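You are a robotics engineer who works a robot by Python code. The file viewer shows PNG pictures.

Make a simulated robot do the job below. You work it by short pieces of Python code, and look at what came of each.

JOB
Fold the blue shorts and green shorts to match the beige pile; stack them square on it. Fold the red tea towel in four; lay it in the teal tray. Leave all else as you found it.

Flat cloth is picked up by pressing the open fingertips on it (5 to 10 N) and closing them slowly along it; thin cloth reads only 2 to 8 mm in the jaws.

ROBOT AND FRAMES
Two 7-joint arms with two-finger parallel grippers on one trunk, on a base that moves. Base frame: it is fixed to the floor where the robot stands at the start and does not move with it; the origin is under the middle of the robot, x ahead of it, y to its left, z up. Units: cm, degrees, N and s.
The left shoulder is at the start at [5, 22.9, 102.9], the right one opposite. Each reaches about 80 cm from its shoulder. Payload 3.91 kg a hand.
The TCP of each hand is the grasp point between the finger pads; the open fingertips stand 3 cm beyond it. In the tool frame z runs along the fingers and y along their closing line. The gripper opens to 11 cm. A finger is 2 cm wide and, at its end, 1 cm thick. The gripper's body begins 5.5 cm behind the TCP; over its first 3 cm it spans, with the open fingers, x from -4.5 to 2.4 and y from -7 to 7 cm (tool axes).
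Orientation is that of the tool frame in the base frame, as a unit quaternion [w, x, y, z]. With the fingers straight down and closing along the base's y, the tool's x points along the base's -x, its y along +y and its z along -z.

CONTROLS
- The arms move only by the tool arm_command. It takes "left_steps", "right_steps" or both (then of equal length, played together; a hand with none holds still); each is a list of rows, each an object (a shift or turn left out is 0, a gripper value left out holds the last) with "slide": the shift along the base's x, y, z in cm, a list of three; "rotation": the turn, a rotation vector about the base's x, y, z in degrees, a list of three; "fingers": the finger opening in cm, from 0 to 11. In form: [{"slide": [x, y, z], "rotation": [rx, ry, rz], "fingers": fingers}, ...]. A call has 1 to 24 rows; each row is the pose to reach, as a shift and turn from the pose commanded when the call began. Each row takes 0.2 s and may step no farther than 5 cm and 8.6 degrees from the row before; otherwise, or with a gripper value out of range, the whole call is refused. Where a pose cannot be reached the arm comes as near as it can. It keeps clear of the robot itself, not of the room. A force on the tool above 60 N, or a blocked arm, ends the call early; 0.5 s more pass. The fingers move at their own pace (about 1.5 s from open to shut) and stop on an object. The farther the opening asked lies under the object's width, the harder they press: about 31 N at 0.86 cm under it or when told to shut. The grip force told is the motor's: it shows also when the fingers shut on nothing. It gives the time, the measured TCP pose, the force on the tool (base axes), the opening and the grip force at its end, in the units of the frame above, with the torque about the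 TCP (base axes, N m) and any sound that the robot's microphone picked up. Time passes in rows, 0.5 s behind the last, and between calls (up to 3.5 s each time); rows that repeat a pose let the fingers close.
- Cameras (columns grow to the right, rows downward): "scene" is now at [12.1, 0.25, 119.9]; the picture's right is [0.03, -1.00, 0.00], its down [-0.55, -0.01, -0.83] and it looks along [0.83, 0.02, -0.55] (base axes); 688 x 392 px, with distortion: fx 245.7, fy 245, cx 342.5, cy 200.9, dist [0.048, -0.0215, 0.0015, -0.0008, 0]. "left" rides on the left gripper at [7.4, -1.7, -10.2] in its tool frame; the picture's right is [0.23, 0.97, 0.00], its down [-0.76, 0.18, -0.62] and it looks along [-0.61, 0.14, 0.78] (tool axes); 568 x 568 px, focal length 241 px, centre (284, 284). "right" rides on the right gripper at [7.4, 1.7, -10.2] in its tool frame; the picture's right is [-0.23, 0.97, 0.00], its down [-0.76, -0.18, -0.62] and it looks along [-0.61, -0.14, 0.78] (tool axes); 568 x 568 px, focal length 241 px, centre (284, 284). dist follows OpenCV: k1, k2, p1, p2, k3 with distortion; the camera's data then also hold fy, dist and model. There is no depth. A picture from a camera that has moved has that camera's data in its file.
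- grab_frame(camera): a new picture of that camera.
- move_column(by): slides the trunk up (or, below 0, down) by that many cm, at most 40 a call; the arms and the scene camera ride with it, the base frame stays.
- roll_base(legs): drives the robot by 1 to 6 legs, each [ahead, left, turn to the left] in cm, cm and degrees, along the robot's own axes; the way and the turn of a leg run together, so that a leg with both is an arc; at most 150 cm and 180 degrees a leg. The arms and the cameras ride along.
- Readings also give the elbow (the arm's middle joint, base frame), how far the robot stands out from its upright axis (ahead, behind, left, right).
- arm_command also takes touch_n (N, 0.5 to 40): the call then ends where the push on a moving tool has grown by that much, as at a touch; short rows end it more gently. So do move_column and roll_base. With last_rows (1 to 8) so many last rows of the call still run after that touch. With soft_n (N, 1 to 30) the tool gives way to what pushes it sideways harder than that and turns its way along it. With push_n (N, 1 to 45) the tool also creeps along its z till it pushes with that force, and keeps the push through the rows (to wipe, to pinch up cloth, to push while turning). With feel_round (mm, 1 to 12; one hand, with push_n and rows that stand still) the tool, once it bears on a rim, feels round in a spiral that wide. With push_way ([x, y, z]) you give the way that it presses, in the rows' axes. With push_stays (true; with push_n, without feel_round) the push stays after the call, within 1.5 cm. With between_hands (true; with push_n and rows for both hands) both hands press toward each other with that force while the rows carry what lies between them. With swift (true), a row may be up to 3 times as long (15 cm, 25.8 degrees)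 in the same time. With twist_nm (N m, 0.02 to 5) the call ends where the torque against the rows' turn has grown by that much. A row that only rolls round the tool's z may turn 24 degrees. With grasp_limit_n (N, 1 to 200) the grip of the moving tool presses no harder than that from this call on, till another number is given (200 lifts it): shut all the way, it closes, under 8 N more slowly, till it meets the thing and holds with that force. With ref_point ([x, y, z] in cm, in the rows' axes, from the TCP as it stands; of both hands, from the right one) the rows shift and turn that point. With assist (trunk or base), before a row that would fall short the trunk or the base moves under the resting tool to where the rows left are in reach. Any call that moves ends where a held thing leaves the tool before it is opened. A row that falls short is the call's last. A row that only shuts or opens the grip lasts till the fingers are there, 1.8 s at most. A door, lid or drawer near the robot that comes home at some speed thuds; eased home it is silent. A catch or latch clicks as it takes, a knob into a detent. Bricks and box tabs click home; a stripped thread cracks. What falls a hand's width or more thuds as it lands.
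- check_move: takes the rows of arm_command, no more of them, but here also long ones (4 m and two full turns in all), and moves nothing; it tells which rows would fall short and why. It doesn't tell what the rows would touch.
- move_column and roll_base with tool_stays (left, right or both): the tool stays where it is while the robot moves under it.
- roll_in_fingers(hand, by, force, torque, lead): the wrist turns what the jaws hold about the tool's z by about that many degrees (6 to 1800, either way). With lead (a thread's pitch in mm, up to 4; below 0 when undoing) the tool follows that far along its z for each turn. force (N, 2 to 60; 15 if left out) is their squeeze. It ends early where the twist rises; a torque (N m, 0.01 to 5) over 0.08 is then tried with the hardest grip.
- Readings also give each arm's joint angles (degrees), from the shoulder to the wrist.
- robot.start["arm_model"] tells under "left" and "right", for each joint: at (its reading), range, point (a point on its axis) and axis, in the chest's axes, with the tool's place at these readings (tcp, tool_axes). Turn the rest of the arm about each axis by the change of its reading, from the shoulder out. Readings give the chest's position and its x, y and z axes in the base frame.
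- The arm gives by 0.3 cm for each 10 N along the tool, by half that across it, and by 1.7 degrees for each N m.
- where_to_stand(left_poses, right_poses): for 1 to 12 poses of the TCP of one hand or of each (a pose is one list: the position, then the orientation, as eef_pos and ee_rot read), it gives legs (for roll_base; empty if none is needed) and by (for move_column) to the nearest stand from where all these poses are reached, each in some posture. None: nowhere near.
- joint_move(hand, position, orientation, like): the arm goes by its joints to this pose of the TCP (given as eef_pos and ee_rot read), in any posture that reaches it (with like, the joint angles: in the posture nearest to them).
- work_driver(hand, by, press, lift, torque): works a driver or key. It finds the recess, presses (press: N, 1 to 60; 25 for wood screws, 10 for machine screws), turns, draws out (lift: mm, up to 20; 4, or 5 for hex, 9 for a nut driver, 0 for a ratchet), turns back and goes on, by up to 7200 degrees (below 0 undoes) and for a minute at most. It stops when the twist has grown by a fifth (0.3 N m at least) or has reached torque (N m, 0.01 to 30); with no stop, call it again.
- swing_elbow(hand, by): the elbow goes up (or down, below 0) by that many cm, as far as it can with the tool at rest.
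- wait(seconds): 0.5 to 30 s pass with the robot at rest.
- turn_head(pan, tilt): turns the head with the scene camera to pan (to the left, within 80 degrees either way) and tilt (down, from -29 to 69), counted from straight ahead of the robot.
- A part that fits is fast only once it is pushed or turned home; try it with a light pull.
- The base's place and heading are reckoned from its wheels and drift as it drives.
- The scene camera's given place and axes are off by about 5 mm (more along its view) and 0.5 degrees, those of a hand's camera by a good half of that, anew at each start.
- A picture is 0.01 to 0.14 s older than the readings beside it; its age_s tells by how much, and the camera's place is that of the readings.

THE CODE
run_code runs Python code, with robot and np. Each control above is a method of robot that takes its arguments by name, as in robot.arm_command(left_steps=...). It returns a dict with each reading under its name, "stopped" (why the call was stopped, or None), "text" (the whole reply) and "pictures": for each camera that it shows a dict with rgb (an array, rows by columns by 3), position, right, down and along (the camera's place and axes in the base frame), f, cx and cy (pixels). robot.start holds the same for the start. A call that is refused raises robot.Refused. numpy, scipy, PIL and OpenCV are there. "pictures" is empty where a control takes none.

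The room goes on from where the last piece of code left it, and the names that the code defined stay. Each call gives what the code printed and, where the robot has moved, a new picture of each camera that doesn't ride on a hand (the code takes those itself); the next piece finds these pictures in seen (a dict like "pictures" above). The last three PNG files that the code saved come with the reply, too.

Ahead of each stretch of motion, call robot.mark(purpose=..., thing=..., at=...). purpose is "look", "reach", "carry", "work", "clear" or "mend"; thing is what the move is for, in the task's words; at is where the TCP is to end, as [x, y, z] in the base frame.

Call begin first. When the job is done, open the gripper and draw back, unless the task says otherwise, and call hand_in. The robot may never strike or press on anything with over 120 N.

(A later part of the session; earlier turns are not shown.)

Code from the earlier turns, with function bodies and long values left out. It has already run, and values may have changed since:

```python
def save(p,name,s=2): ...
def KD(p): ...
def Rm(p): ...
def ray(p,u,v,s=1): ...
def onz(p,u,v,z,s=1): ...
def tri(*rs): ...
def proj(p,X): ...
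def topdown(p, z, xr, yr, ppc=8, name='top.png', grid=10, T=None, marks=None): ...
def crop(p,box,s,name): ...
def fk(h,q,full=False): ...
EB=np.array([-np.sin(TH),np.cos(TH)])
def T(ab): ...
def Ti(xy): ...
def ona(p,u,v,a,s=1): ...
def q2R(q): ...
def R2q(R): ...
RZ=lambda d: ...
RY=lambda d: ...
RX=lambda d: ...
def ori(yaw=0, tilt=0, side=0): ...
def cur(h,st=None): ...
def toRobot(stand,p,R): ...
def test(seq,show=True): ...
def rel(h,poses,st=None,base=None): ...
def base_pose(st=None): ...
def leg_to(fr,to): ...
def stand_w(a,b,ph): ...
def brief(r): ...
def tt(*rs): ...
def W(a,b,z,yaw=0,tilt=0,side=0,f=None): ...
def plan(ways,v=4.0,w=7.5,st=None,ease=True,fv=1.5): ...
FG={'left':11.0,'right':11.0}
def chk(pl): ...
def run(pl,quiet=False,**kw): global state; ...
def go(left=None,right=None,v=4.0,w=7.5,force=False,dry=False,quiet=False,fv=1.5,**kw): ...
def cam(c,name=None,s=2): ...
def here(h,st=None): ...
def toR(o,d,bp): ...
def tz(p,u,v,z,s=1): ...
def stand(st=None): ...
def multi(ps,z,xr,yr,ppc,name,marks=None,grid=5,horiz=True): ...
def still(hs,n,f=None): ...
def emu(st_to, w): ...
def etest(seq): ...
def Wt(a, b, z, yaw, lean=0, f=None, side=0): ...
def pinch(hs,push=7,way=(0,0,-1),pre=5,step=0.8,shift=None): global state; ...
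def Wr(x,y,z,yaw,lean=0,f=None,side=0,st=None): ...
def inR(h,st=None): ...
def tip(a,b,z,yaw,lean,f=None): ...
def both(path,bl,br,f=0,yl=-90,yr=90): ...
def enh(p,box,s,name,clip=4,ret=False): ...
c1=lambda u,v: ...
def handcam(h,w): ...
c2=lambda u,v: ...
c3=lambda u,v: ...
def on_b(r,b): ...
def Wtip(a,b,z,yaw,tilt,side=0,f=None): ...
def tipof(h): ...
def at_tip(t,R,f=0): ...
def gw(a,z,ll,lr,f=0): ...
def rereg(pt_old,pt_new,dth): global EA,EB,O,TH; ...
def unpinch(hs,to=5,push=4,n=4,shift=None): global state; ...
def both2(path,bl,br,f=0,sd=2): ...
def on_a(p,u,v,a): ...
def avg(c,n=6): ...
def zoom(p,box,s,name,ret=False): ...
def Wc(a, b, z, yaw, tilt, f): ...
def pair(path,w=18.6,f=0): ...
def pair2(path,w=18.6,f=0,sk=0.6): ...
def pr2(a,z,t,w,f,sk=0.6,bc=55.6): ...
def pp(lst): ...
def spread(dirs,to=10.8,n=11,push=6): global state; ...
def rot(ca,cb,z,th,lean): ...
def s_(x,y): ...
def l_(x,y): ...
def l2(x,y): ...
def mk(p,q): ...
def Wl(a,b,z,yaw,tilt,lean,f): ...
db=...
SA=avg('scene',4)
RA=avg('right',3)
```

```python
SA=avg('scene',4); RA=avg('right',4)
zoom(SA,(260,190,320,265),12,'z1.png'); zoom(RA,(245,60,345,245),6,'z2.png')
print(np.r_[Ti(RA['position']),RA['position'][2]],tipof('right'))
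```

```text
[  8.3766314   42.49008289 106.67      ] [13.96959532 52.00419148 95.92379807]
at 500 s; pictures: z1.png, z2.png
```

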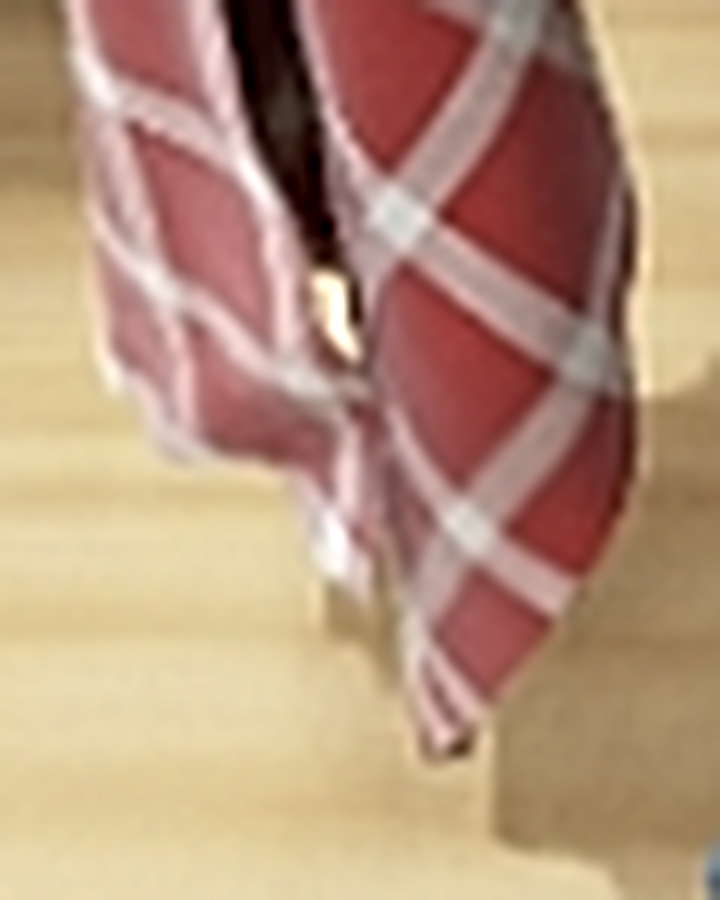

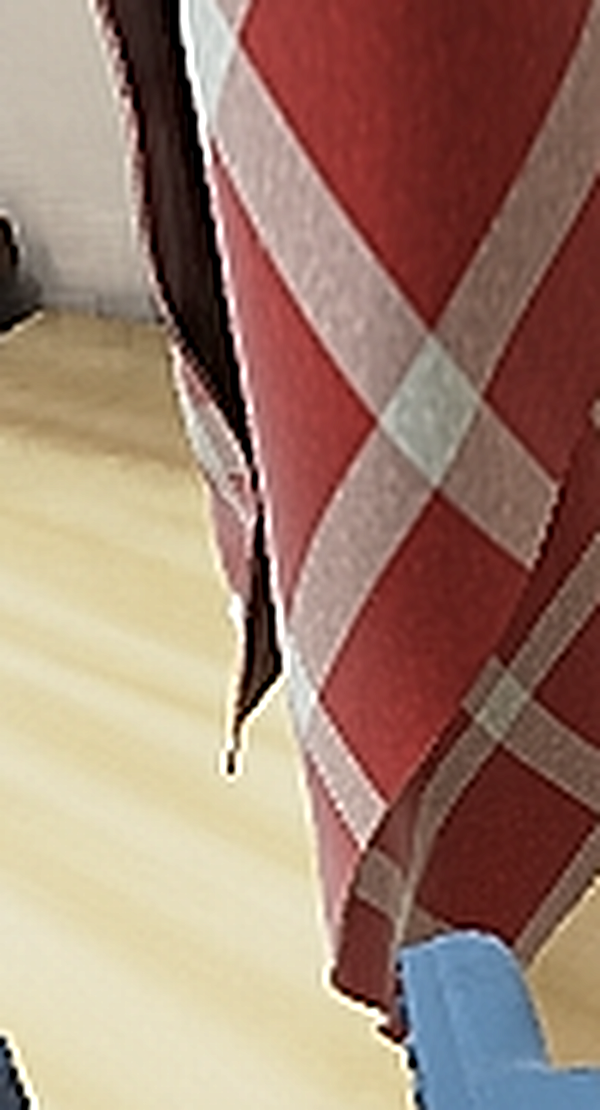

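```python
def sp(x,y): return ray(SA,260+(x+.5)/12-.5,190+(y+.5)/12-.5)
def rp(x,y): return ray(RA,245+(x+.5)/6-.5,60+(y+.5)/6-.5)
print('B',tt(sp(366,600),rp(230,772)))
print('kink',tt(sp(372,392),rp(255,500)))
print('edge up',tt(sp(262,180),rp(160,290)))
print('edge up2',tt(sp(222,20),rp(112,60)))
print('body x1',tt(sp(398,218),rp(207,50)))
print('body x2',tt(sp(588,355),rp(430,410)))
print('body x3',tt(sp(468,525),rp(298,690)))
print('A',tt(sp(440,755),rp(385,1035)))
```

```text
B (array([21.6, 61.8, 92. ]), [0.44, 0.44])
kink (array([23.1, 61.3, 96.2]), [0.3, 0.3])
edge up (array([24.8, 63.5, 99. ]), [0.61, 0.61])
edge up2 (array([ 25.7,  64.2, 101.8]), [0.96, 0.96])
body x1 (array([ 22.4,  59.8, 101.8]), [0.49, 0.49])
body x2 (array([22.3, 56.8, 98.3]), [0.46, 0.46])
body x3 (array([21.7, 59.5, 94.2]), [0.41, 0.41])
A (array([24. , 61.7, 83.8]), [0.47, 0.47])
at 500 s; pictures: none, as the robot has not moved
```

```python
def on_plane(r,P,n):
    o,d=r; t=np.dot(P-o,n)/np.dot(d,n); x=o+t*d; return np.r_[Ti(x),x[2]].round(1)
o,d=rp(230,772); Bw=np.r_[T([21.6,61.8]),92.0]; t=np.dot(Bw-o,d); Bh=o+t*d; print('B on hand ray',np.r_[Ti(Bh),Bh[2]].round(2),t)
az=np.degrees(np.arctan2(*(Ti(Bh)-Ti(o))[::-1])); print(az)
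n=np.cross(d,[0,0,1]); n/=np.linalg.norm(n)
for q in [(366,600),(318,555),(300,470),(180,455),(115,380),(378,480),(372,392),(335,545),(305,380)]:
    print(q,on_plane(sp(*q),Bh,n))
print('short',tt(sp(318,555),rp(245,715)),tt(sp(300,470),rp(280,675)))
for q in [(230,772),(238,700),(240,610),(255,500),(280,675),(275,610),(298,750),(312,850),(328,950)]:
    o_,d_=rp(*q); s=np.dot((Bh-o_)[:2],d[:2])/np.dot(d_[:2],d[:2]); x=o_+s*d_; print(q,'right of B %.2f z %.1f'%(np.dot(x-Bh,n),x[2]))
for yaw,tilt in [(55,75),(55,85),(55,95),(58,100)]:
    u=np.array([np.cos(np.radians(yaw)),np.sin(np.radians(yaw))]); tg=np.array([21.6,61.8])+2.6*u; pre=tg-6*u
    pl=plan({'right':[Wtip(pre[0],pre[1],91.5,yaw,tilt,0,3.6),Wtip(tg[0],tg[1],93,yaw,tilt,0,3.6)]},2,5)
    print(yaw,tilt,chk(pl)[:200])
```

```text
B on hand ray [21.98 61.72 92.24] 27.617597086450925
54.72820479740981
(366, 600) [22.3 62.1 90.5]
(318, 555) [23.  63.2 91. ]
(300, 470) [23.  63.1 93.6]
(180, 455) [25.3 66.4 91.5]
(115, 380) [26.2 67.7 92.8]
(378, 480) [21.6 61.2 94.9]
(372, 392) [21.4 60.9 97.6]
(335, 545) [22.6 62.6 91.8]
(305, 380) [22.5 62.5 96.8]
short (array([23. , 62.9, 91.8]), [0.55, 0.55]) (array([25. , 63.8, 91.7]), [0.2, 0.2])
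(230, 772) right of B 0.00 z 92.2
(238, 700) right of B 0.44 z 93.5
(240, 610) right of B 0.81 z 95.0
(255, 500) right of B 1.40 z 96.5
(280, 675) right of B 1.22 z 93.7
(275, 610) right of B 1.36 z 94.8
(298, 750) right of B 1.26 z 92.3
(312, 850) right of B 1.12 z 90.2
(328, 950) right of B 1.01 z 87.9
55 75 every row is in reach
55 85 every row is in reach
55 95 every row is in reach
58 100 every row is in reach
at 500 s; pictures: scene
```

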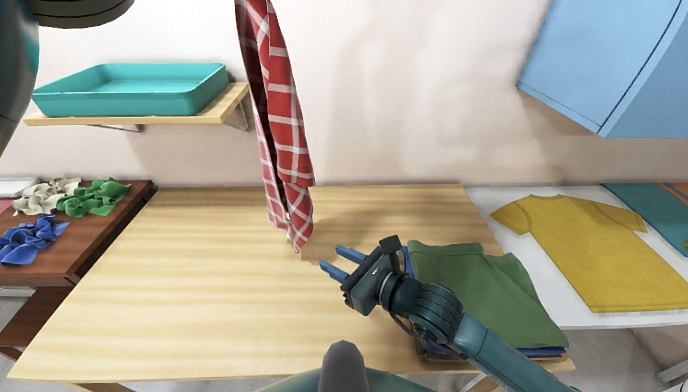

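```python
Bq=np.array([21.9,61.7]); uu=np.array([np.cos(np.radians(54)),np.sin(np.radians(54))]); rr=np.array([uu[1],-uu[0]])
def PB(s,r,z,f=3.2,tilt=88,yaw=54):
    q=Bq+s*uu+(r-f/2)*rr; return Wtip(q[0],q[1],z,yaw,tilt,0,f)
RA0=RA
robot.mark(purpose='reach',thing='red tea towel',at=[*T(Bq),92.8])
go(right=[PB(-4.2,-0.2,91.3)],v=2.5,w=5)
SA=avg('scene',3); RA=avg('right',4)
zoom(SA,(260,190,340,275),10,'z1.png'); zoom(RA,(200,30,380,290),4,'z2.png')
```

```text
stopped None; time 501.9; robot x, y, heading [33.59, 26.46, -3.3]; chest position [33.69, 26.35, 122.01]; stands out [59.0, 30.0, 30.0, 38.0]; 
left ab z [ 27.3  59.9 139. ] F [-0.1, 0.8, 0.6] gap 0.19 grip 31.2 q [132.9, -15.4, -130.6, 28.5, -79.5, 115.3, -90.3] elb [ -0.  62. 141.]
right ab z [16.3 56.9 91.5] F [0.5, 0.0, 0.0] gap 3.41 grip 0.0 q [14.6, 18.3, -53.7, 97.1, -151.2, 2.9, -6.4] elb [-13.  18.  93.]
  > right joints allow a turn about the tool's z of: [140.0, -180.0]
  > stops so far: 1
at 502 s; pictures: scene, z1.png, z2.png
```

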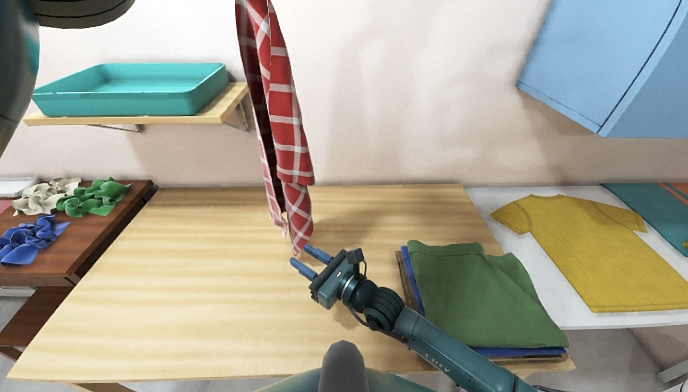

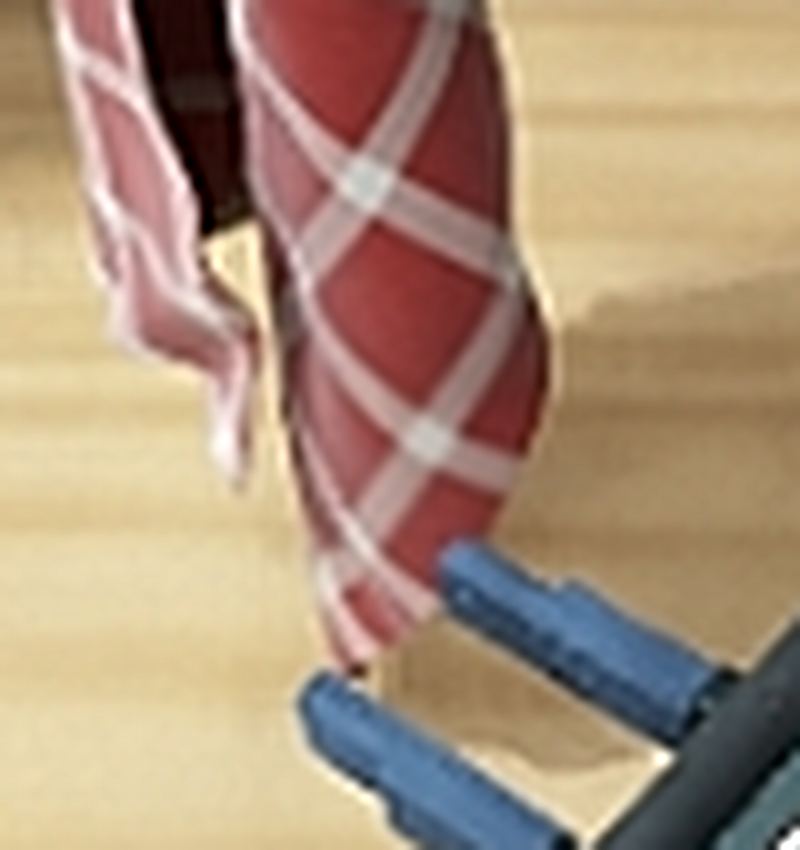

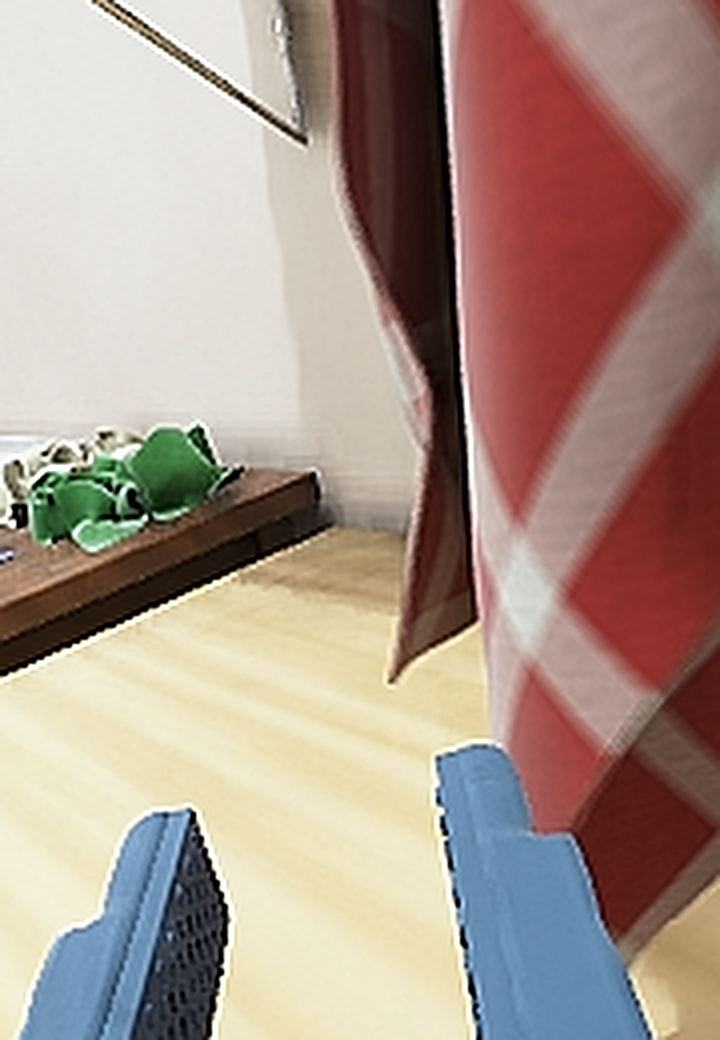

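```python
SA=avg('scene',3); RA=avg('right',4)
zoom(SA,(260,190,340,275),10,'z1.png'); zoom(RA,(200,30,380,290),4,'z2.png')
```

```text
at 504 s; pictures: z1.png, z2.png
```

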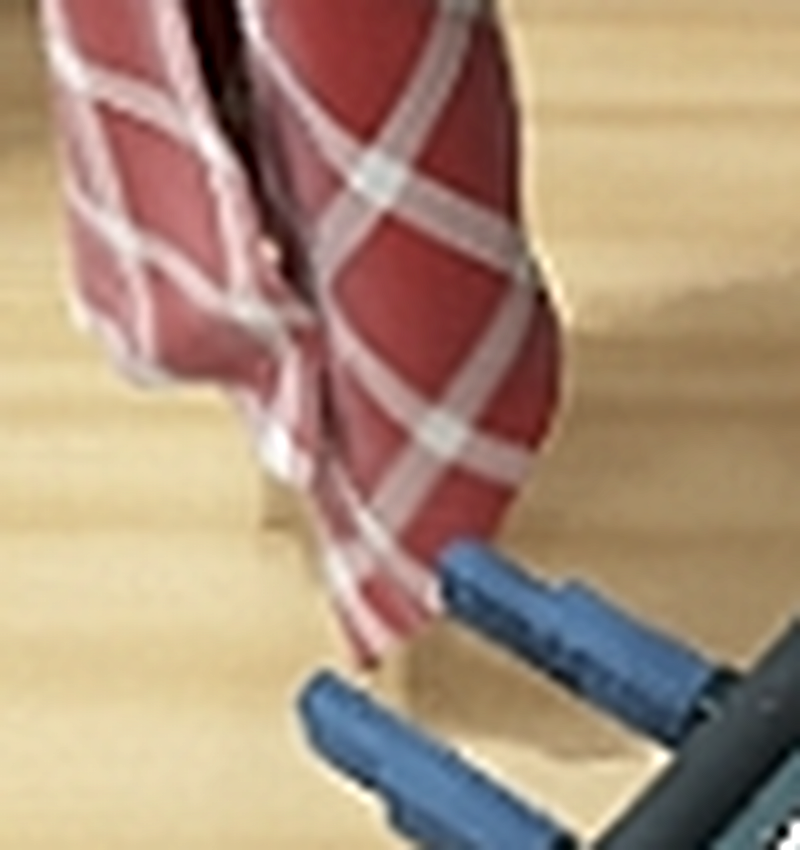

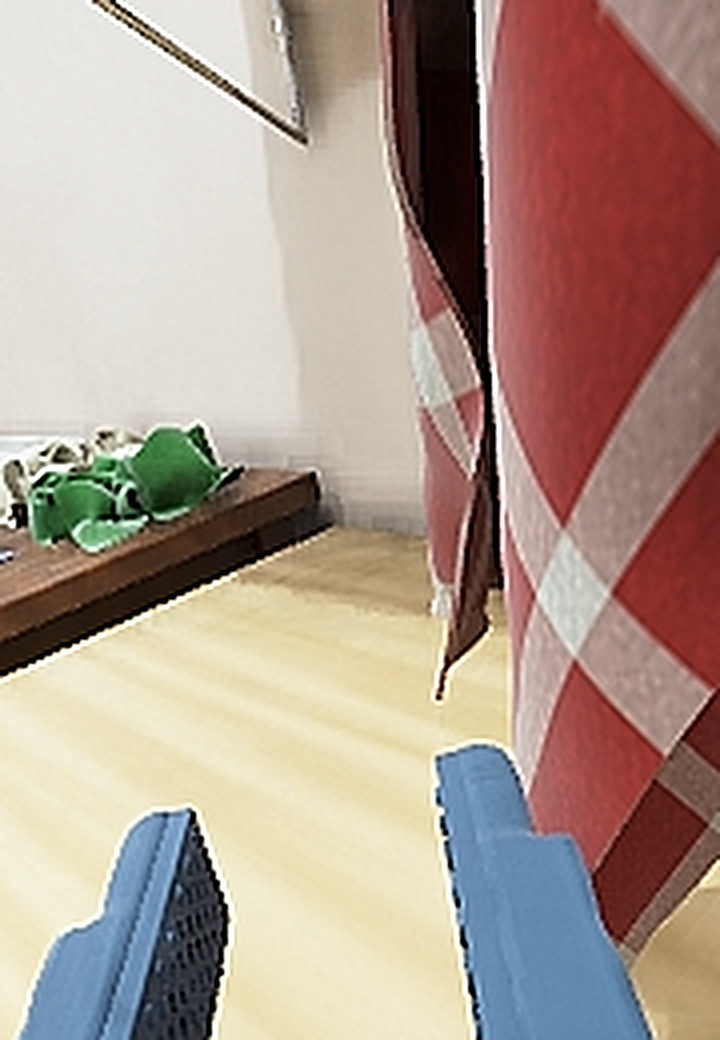

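```python
def sp(x,y): return ray(SA,260+(x+.5)/10-.5,190+(y+.5)/10-.5)
def rp2(x,y): return ray(RA,200+(x+.5)/4-.5,30+(y+.5)/4-.5)
p,R=cur('right')
def tool(X): return R.inv().apply(np.array(X)-p).round(2)
def toolab(q): return tool(np.r_[T(q[:2]),q[2]])
for nm,s,r in [('B',(305,490),(440,698)),('B earlier',(238,490),(392,682)),('kink',(310,315),(485,395)),('rtip top inner',(442,558),(437,757)),('ltip top inner',(332,680),(192,810)),('x3',(440,432),(572,592))]:
    q,e=tt(sp(*s),rp2(*r)); print(nm,q,e,'tool',toolab(q))
o,d=rp(230,772) if False else ray(RA0,245+(230+.5)/6-.5,60+(772+.5)/6-.5)
q,e=tt((o,d),rp2(440,698)); print('hand-hand',q,e,toolab(q))
print('y axis',Ti(p+R.apply([0,1,0]))-Ti(p))
```

```text
B [22.  61.8 91.7] [0.38, 0.38] tool [0.45 1.76 7.32]
B earlier [22.1 63.4 91.7] [0.43, 0.43] tool [0.49 0.89 8.67]
kink [23.4 61.2 96.3] [0.36, 0.36] tool [5.06 3.24 7.51]
rtip top inner [19. 58. 93.] [0.32, 0.32] tool [1.6  1.57 2.44]
ltip top inner [15.9 60.1 92.9] [0.47, 0.47] tool [ 1.5  -2.17  2.31]
x3 [21.8 58.2 94.1] [0.43, 0.43] tool [2.75 3.72 4.22]
hand-hand [22.6 62.2 91.7] [0.17, 0.17] [0.47 2.   8.  ]
y axis [ 0.80766156 -0.58964565]
at 504 s; pictures: none, as the robot has not moved
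```

```python
p,R=cur('right')
def TS(x,y,z,f=None): return (p+R.apply([x,y,z]),R,f)
go(right=[TS(-0.6,0,2.8),TS(-1.0,1.2,5.0),TS(-0.3,1.5,6.8),TS(0.8,1.5,7.8)],v=1.2,w=5)
SA=avg('scene',3); RA=avg('right',3)
zoom(SA,(260,190,340,275),10,'z1.png'); zoom(RA,(200,60,380,320),4,'z2.png')
```

```text
stopped None; time 506.4; robot x, y, heading [33.59, 26.46, -3.3]; chest position [33.7, 26.35, 122.01]; stands out [59.0, 30.0, 30.0, 33.0]; 
left ab z [ 27.4  59.9 139. ] F [-0.1, 0.8, 0.6] gap 0.19 grip 30.9 q [132.9, -15.4, -130.6, 28.5, -79.5, 115.3, -90.3] elb [ -0.  62. 141.]
right ab z [22.  62.4 92. ] F [0.7, 0.2, -0.1] gap 3.41 grip 0.2 q [26.1, 8.2, -57.3, 81.1, -147.8, 1.4, -6.2] elb [-8. 23. 95.]
  > right joints allow a turn about the tool's z of: [130.0, -180.0]
  > stops so far: 1
at 507 s; pictures: scene, z1.png, z2.png
```

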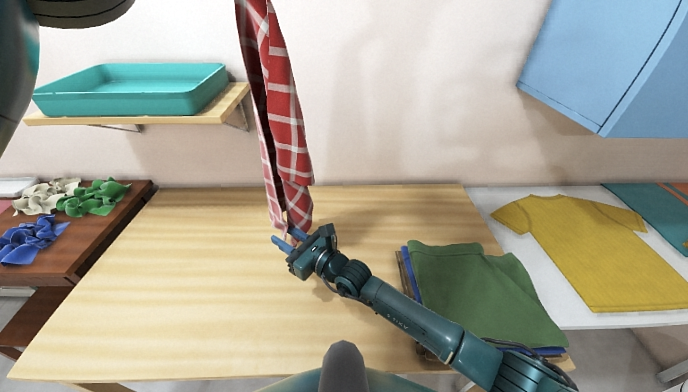

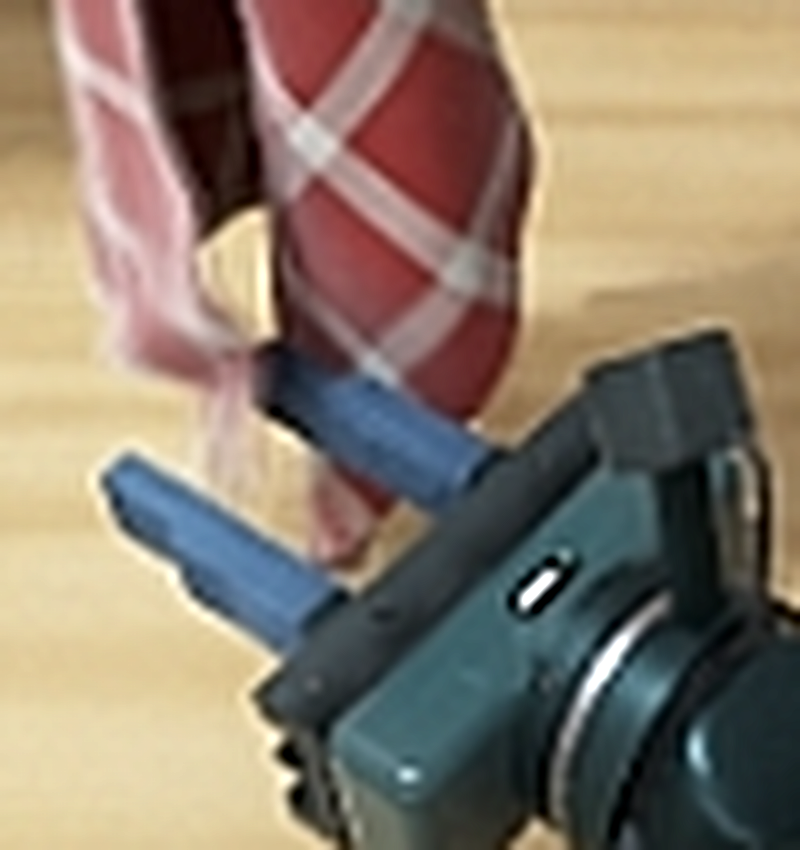

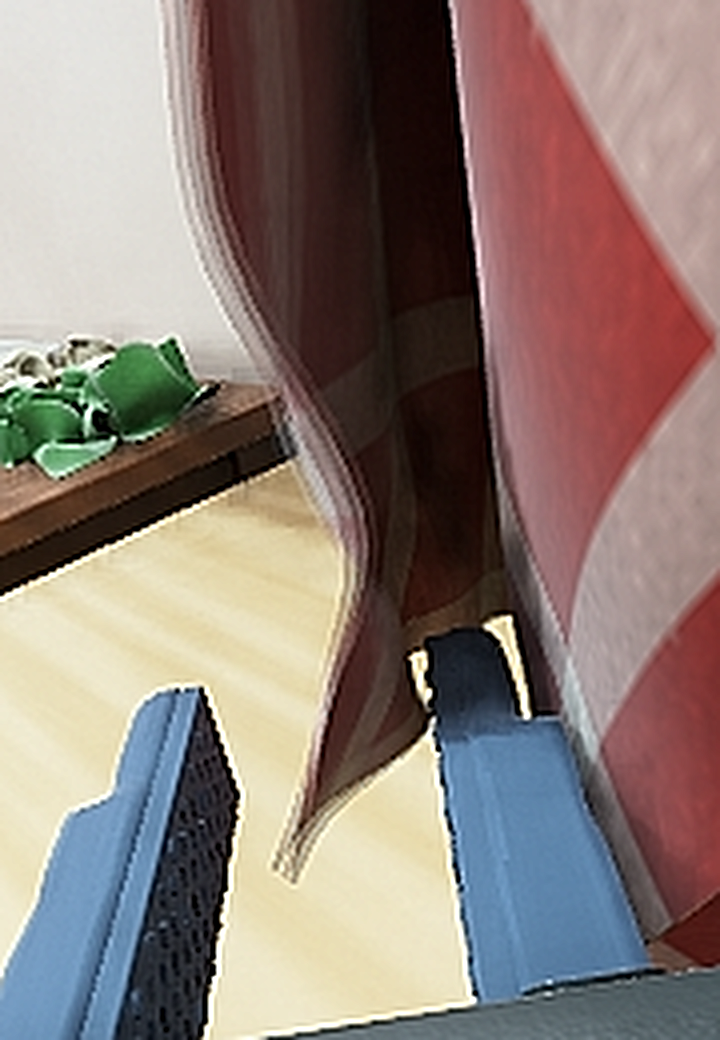

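```python
def rp3(x,y): return ray(RA,200+(x+.5)/4-.5,60+(y+.5)/4-.5)
p,R=cur('right')
for nm,s,r in [('B',(238,497),(285,875)),('rtip top inner',(258,362),(427,643)),('ltip top inner',(135,460),(201,690))]:
    q,e=tt(sp(*s),rp3(*r)); print(nm,q,e,'tool',toolab(q))
SA=avg('scene',2); RA=cam('right')
zoom(SA,(260,190,340,275),10,'z1.png'); zoom(RA,(200,60,380,320),4,'z2.png')
```

```text
B [21.7 63.5 91.4] [0.1, 0.1] tool [-0.59 -0.94  0.73]
rtip top inner [24.3 63.1 93.7] [0.37, 0.37] tool [1.74 1.4  1.86]
ltip top inner [21.9 65.7 93.2] [0.55, 0.55] tool [ 1.27 -2.07  2.57]
at 508 s; pictures: z1.png, z2.png
```

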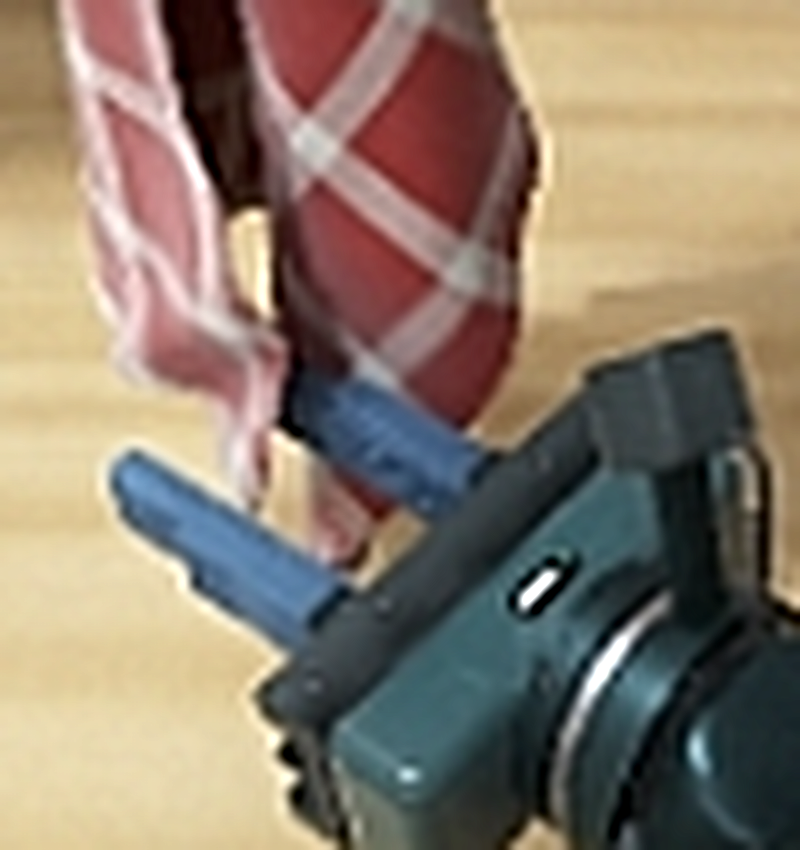

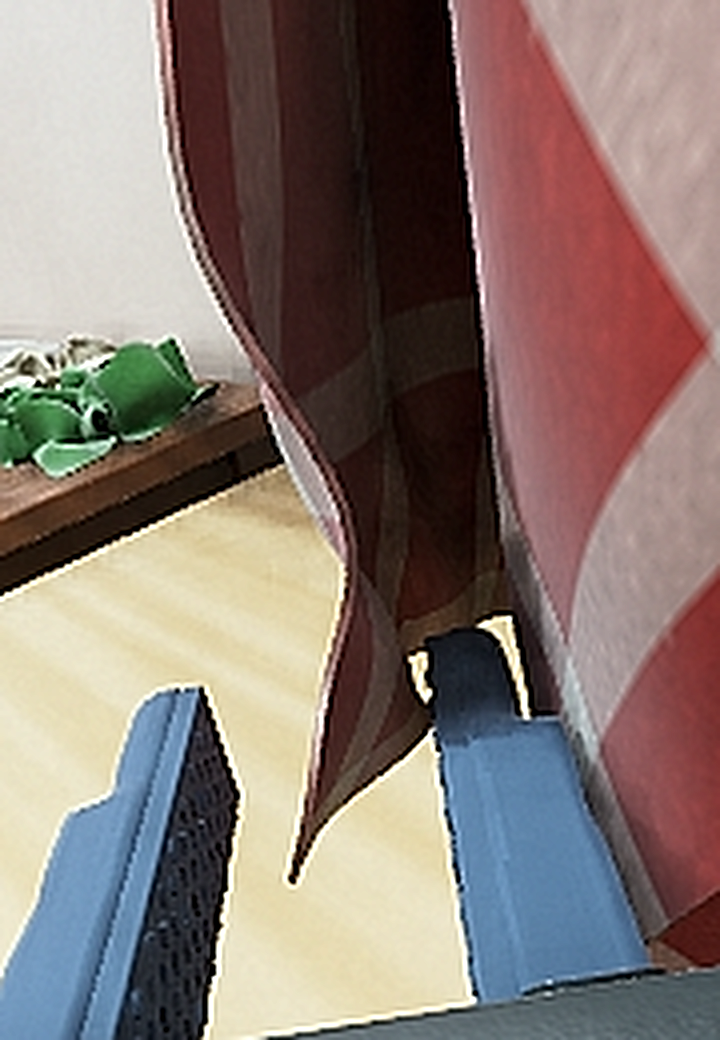

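```python
s=R.apply([0,0,0.6]).round(2).tolist()
state=robot.arm_command(right_steps=[dict(slide=s,fingers=3.0),dict(slide=s,fingers=0),dict(slide=s,fingers=0)]); FG['right']=0.0
brief(state)
SA=avg('scene',2); RA=cam('right')
zoom(SA,(260,190,340,275),10,'z1.png'); zoom(RA,(200,60,380,320),4,'z2.png')
```

```text
stopped None; time 509.3; robot x, y, heading [33.59, 26.46, -3.3]; chest position [33.7, 26.35, 122.01]; stands out [59.0, 30.0, 30.0, 32.0]; 
left ab z [ 27.4  59.9 139. ] F [-0.1, 0.8, 0.6] gap 0.19 grip 30.5 q [132.9, -15.4, -130.6, 28.5, -79.5, 115.3, -90.3] elb [ -0.  62. 141.]
right ab z [22.5 62.8 92. ] F [0.5, 0.3, -0.4] gap 0.19 grip 30.4 q [27.5, 7.7, -58.3, 79.4, -147.1, 0.5, -5.9] elb [-7. 24. 95.]
  > right joints allow a turn about the tool's z of: [160.0, -180.0]
  > stops so far: 1
at 510 s; pictures: scene, z1.png, z2.png
```

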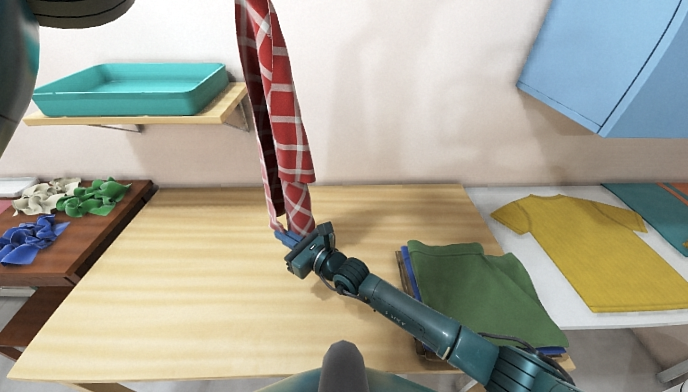

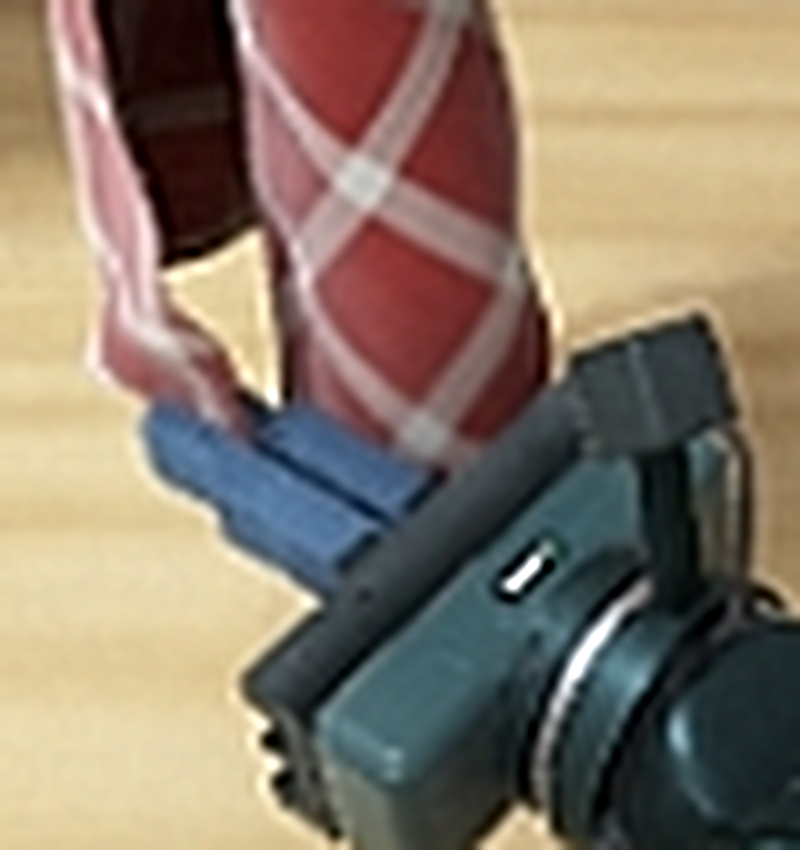

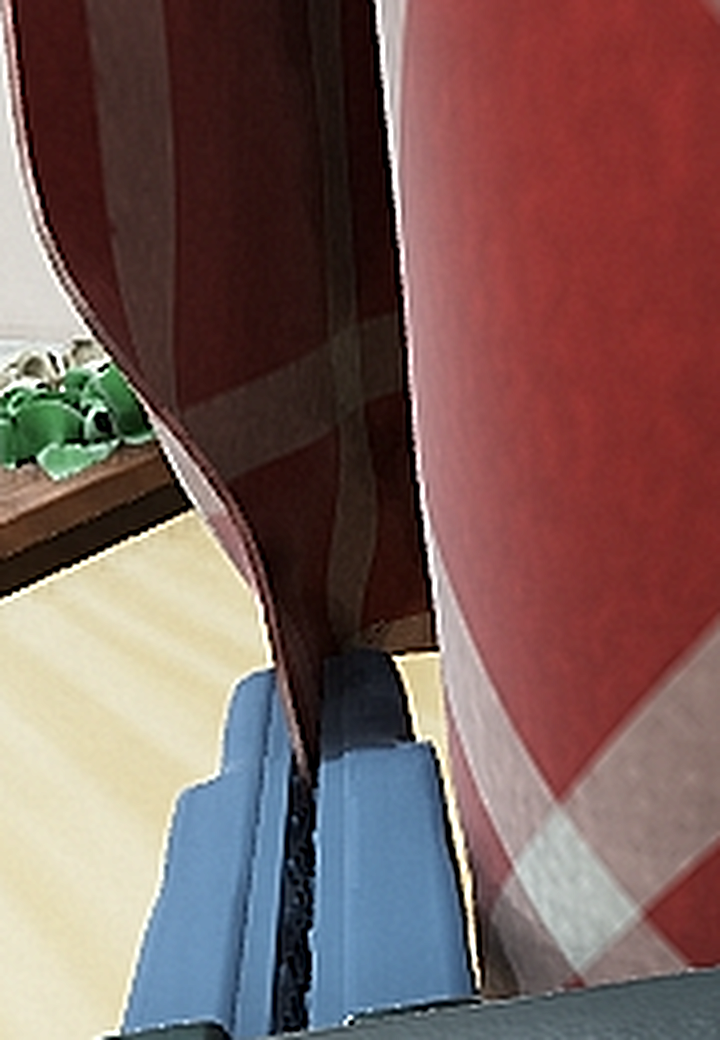

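```python
def Wtt(a,b,z,yaw,lean=0,side=0,f=0):
    p,Rr,_=Wt(a,b,z,yaw,lean,f,side); return (p-Rr.apply([0,0,3]),Rr,f)
print(tipof('left'),tipof('right'),np.linalg.norm(tipof('left')-tipof('right')))
Lp=[Wtip(27,62,137,-80,-25,0,0),Wtt(25,65,135,-40,12,5),Wtt(22,69,128,0,22,-8),Wtt(20,71.3,121,30,22,-22)]
Rp=[Wtip(15,60,97,54,75,0,0),Wtip(11,45,107,60,48,0,0),Wtip(16,31,117,80,15,-10,0),Wtt(20,27,121,90,22,0)]
pl=go(left=Lp,right=Rp,v=3.2,w=6.5,dry=True)
def tipd(pl):
    out=[]
    for (p1,R1,_),(p2,R2,_) in zip(pl['left'],pl['right']):
        out.append(np.linalg.norm(p1+R1.apply([0,0,3])-p2-R2.apply([0,0,3])))
    return np.round(out,1)
print(tipd(pl))
```

```text
[ 28.04080608  62.02896379 136.99558469] [24.20373356 65.23657431 91.85337289] 45.41840130071411
CHECK 28 left hand would fall short: row 2, 3, 4, 5, 6, 7, 8, 9, 10 (row 2: joint 6 at its end (1 is at the shoulder); short by 0.2 cm and 6.0 degrees; another posture of the arm reaches the last pose; with assist the robot looks for a place from which the rows are in reach)
[45.2 44.7 44.1 43.5 42.8 42.1 41.3 40.4 39.6 38.8 38.1 37.6 37.3 37.2
 37.  36.9 36.9 37.3 37.9 38.7 39.6 40.3 41.  41.8 42.6 43.4 44.  44.3]
at 512 s; pictures: scene
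```

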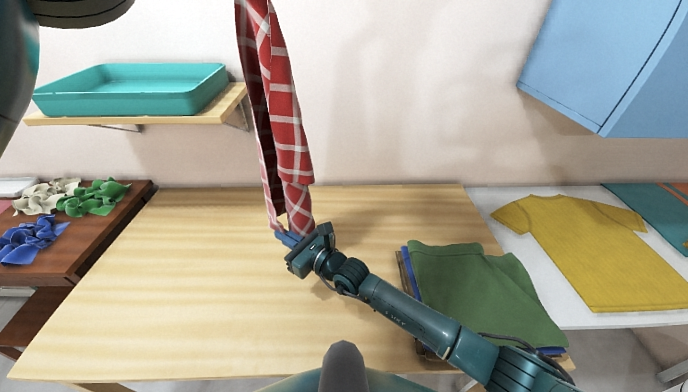

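```python
Lp=[Wtt(28,64,136,-88,30,28),Wtt(26,67,133,-45,34,8),Wtt(23,70,127,0,28,-10),Wtt(20,71.3,121,30,22,-22)]
Rp=[Wtip(14,59,97,54,75,0,0),Wtip(11,44,107,60,48,0,0),Wtip(16,31,117,80,15,-10,0),Wtt(20,27,121,90,22,0)]
pl=go(left=Lp,right=Rp,v=3.2,w=6.5,dry=True); print(tipd(pl))
```

```text
CHECK 30 every row is in reach
[44.9 44.1 43.4 42.8 42.2 41.5 40.7 39.9 39.3 38.8 38.4 38.1 37.9 37.8
 37.8 37.8 37.8 38.  38.3 38.7 39.3 39.9 40.5 41.1 41.6 42.2 42.8 43.4
 44.  44.3]
at 512 s; pictures: scene
```

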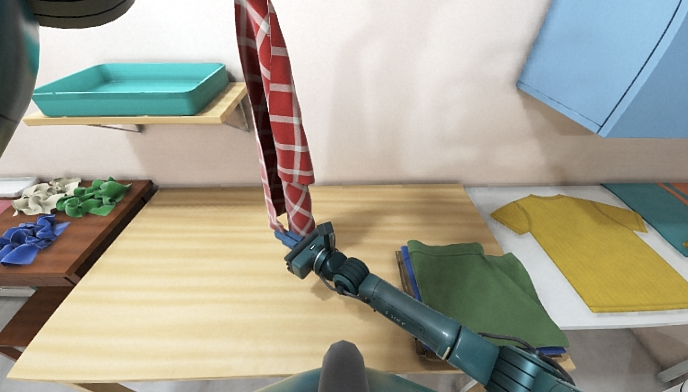

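```python
Lp=[Wtt(28,64,136.5,-88,30,28),Wtt(26,67,134,-45,34,8),Wtt(23,70,128.5,0,28,-10),Wtt(20,71.3,122.5,30,22,-22)]
Rp=[Wtip(14,59,98,54,75,0,0),Wtip(11,45,110,60,48,0,0),Wtip(15.5,32.5,119.5,80,15,-10,0),Wtt(20,27,122.5,90,22,0)]
robot.mark(purpose='work',thing='red tea towel',at=[*T([19,27]),125])
go(left=Lp,right=Rp,v=3.2,w=6.5)
SA=avg('scene',2); save(SA,'s0.png',2); RA=cam('right','r0.png',1.2); LA=cam('left','l0.png',1.2)
```

```text
stopped None; time 519.5; robot x, y, heading [33.59, 26.46, -3.3]; chest position [33.72, 26.36, 122.0]; stands out [50.0, 30.0, 55.0, 52.0]; 
left ab z [ 18.8  72.3 125. ] F [0.3, 0.3, 1.2] gap 0.19 grip 30.9 q [143.9, 57.7, -121.5, 105.4, -59.8, 68.1, 76.0] elb [-11.  97. 136.]
right ab z [ 19.   27.  125.2] F [0.5, 0.1, 0.2] gap 0.19 grip 31.2 q [107.2, 49.2, -71.8, 105.8, -89.0, 105.4, -33.2] elb [ -1.   4. 129.]
  > left joints allow a turn about the tool's z of: [250.0, -100.0]
  > right joints allow a turn about the tool's z of: [200.0, -130.0]
  > stops so far: 1
at 521 s; pictures: scene, s0.png, r0.png, l0.png
```

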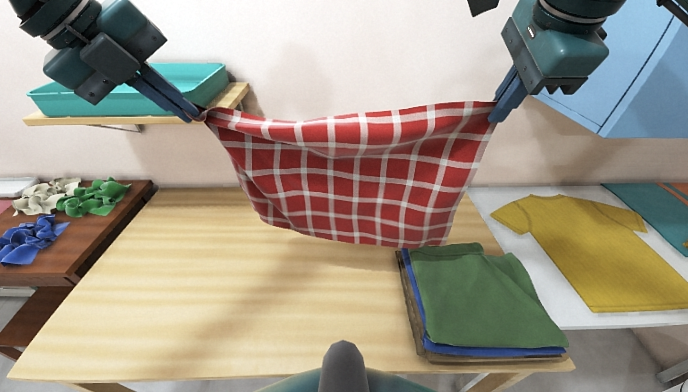

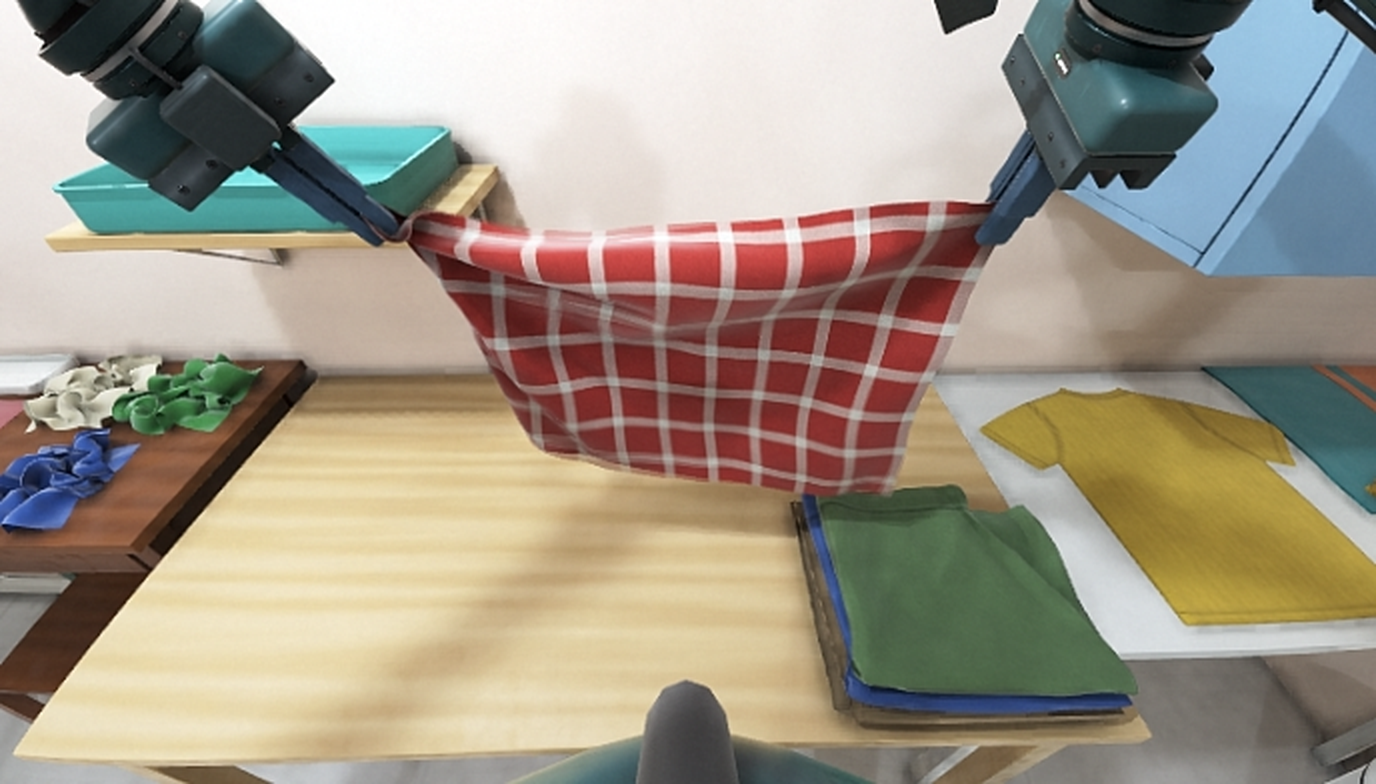

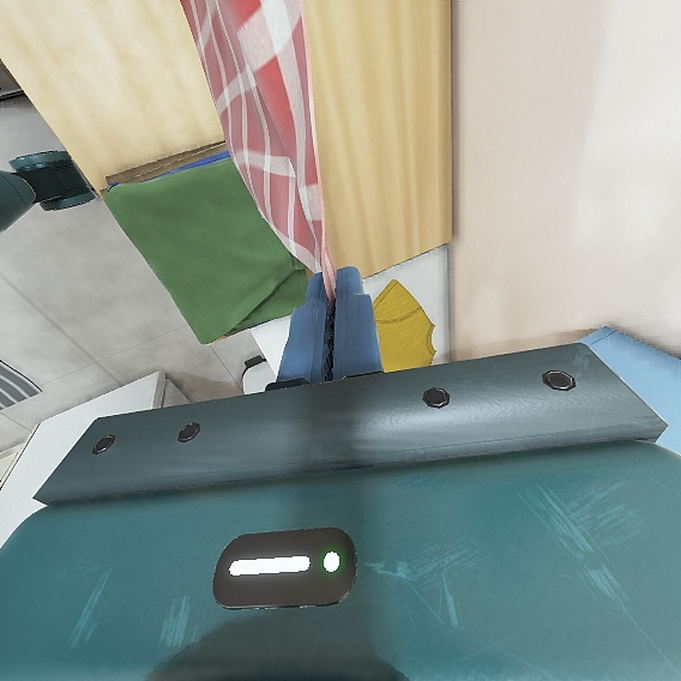

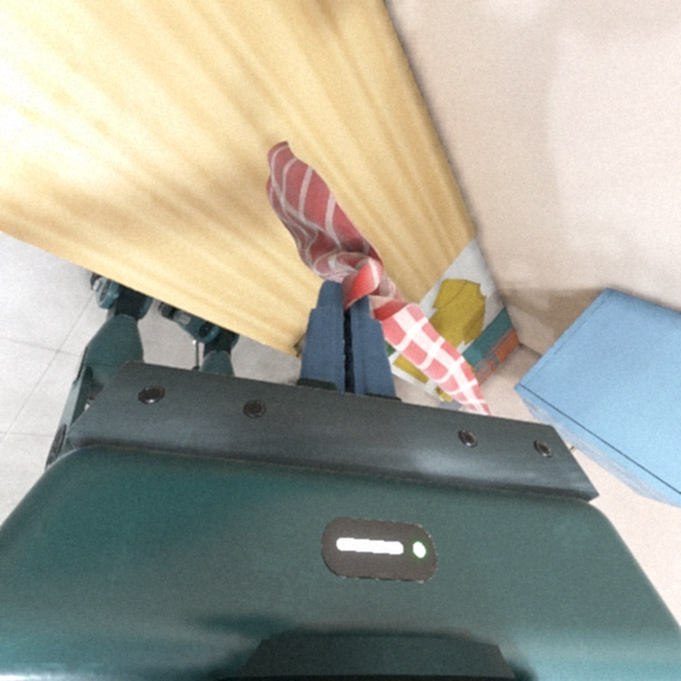

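```python
SA=avg('scene',5); LA=avg('left',5)
zoom(SA,(170,85,330,190),8,'z1.png'); zoom(LA,(200,100,430,360),4,'z2.png'); zoom(SA,(180,80,520,260),4,'z3.png')
```

```text
at 523 s; pictures: z1.png, z2.png, z3.png
```

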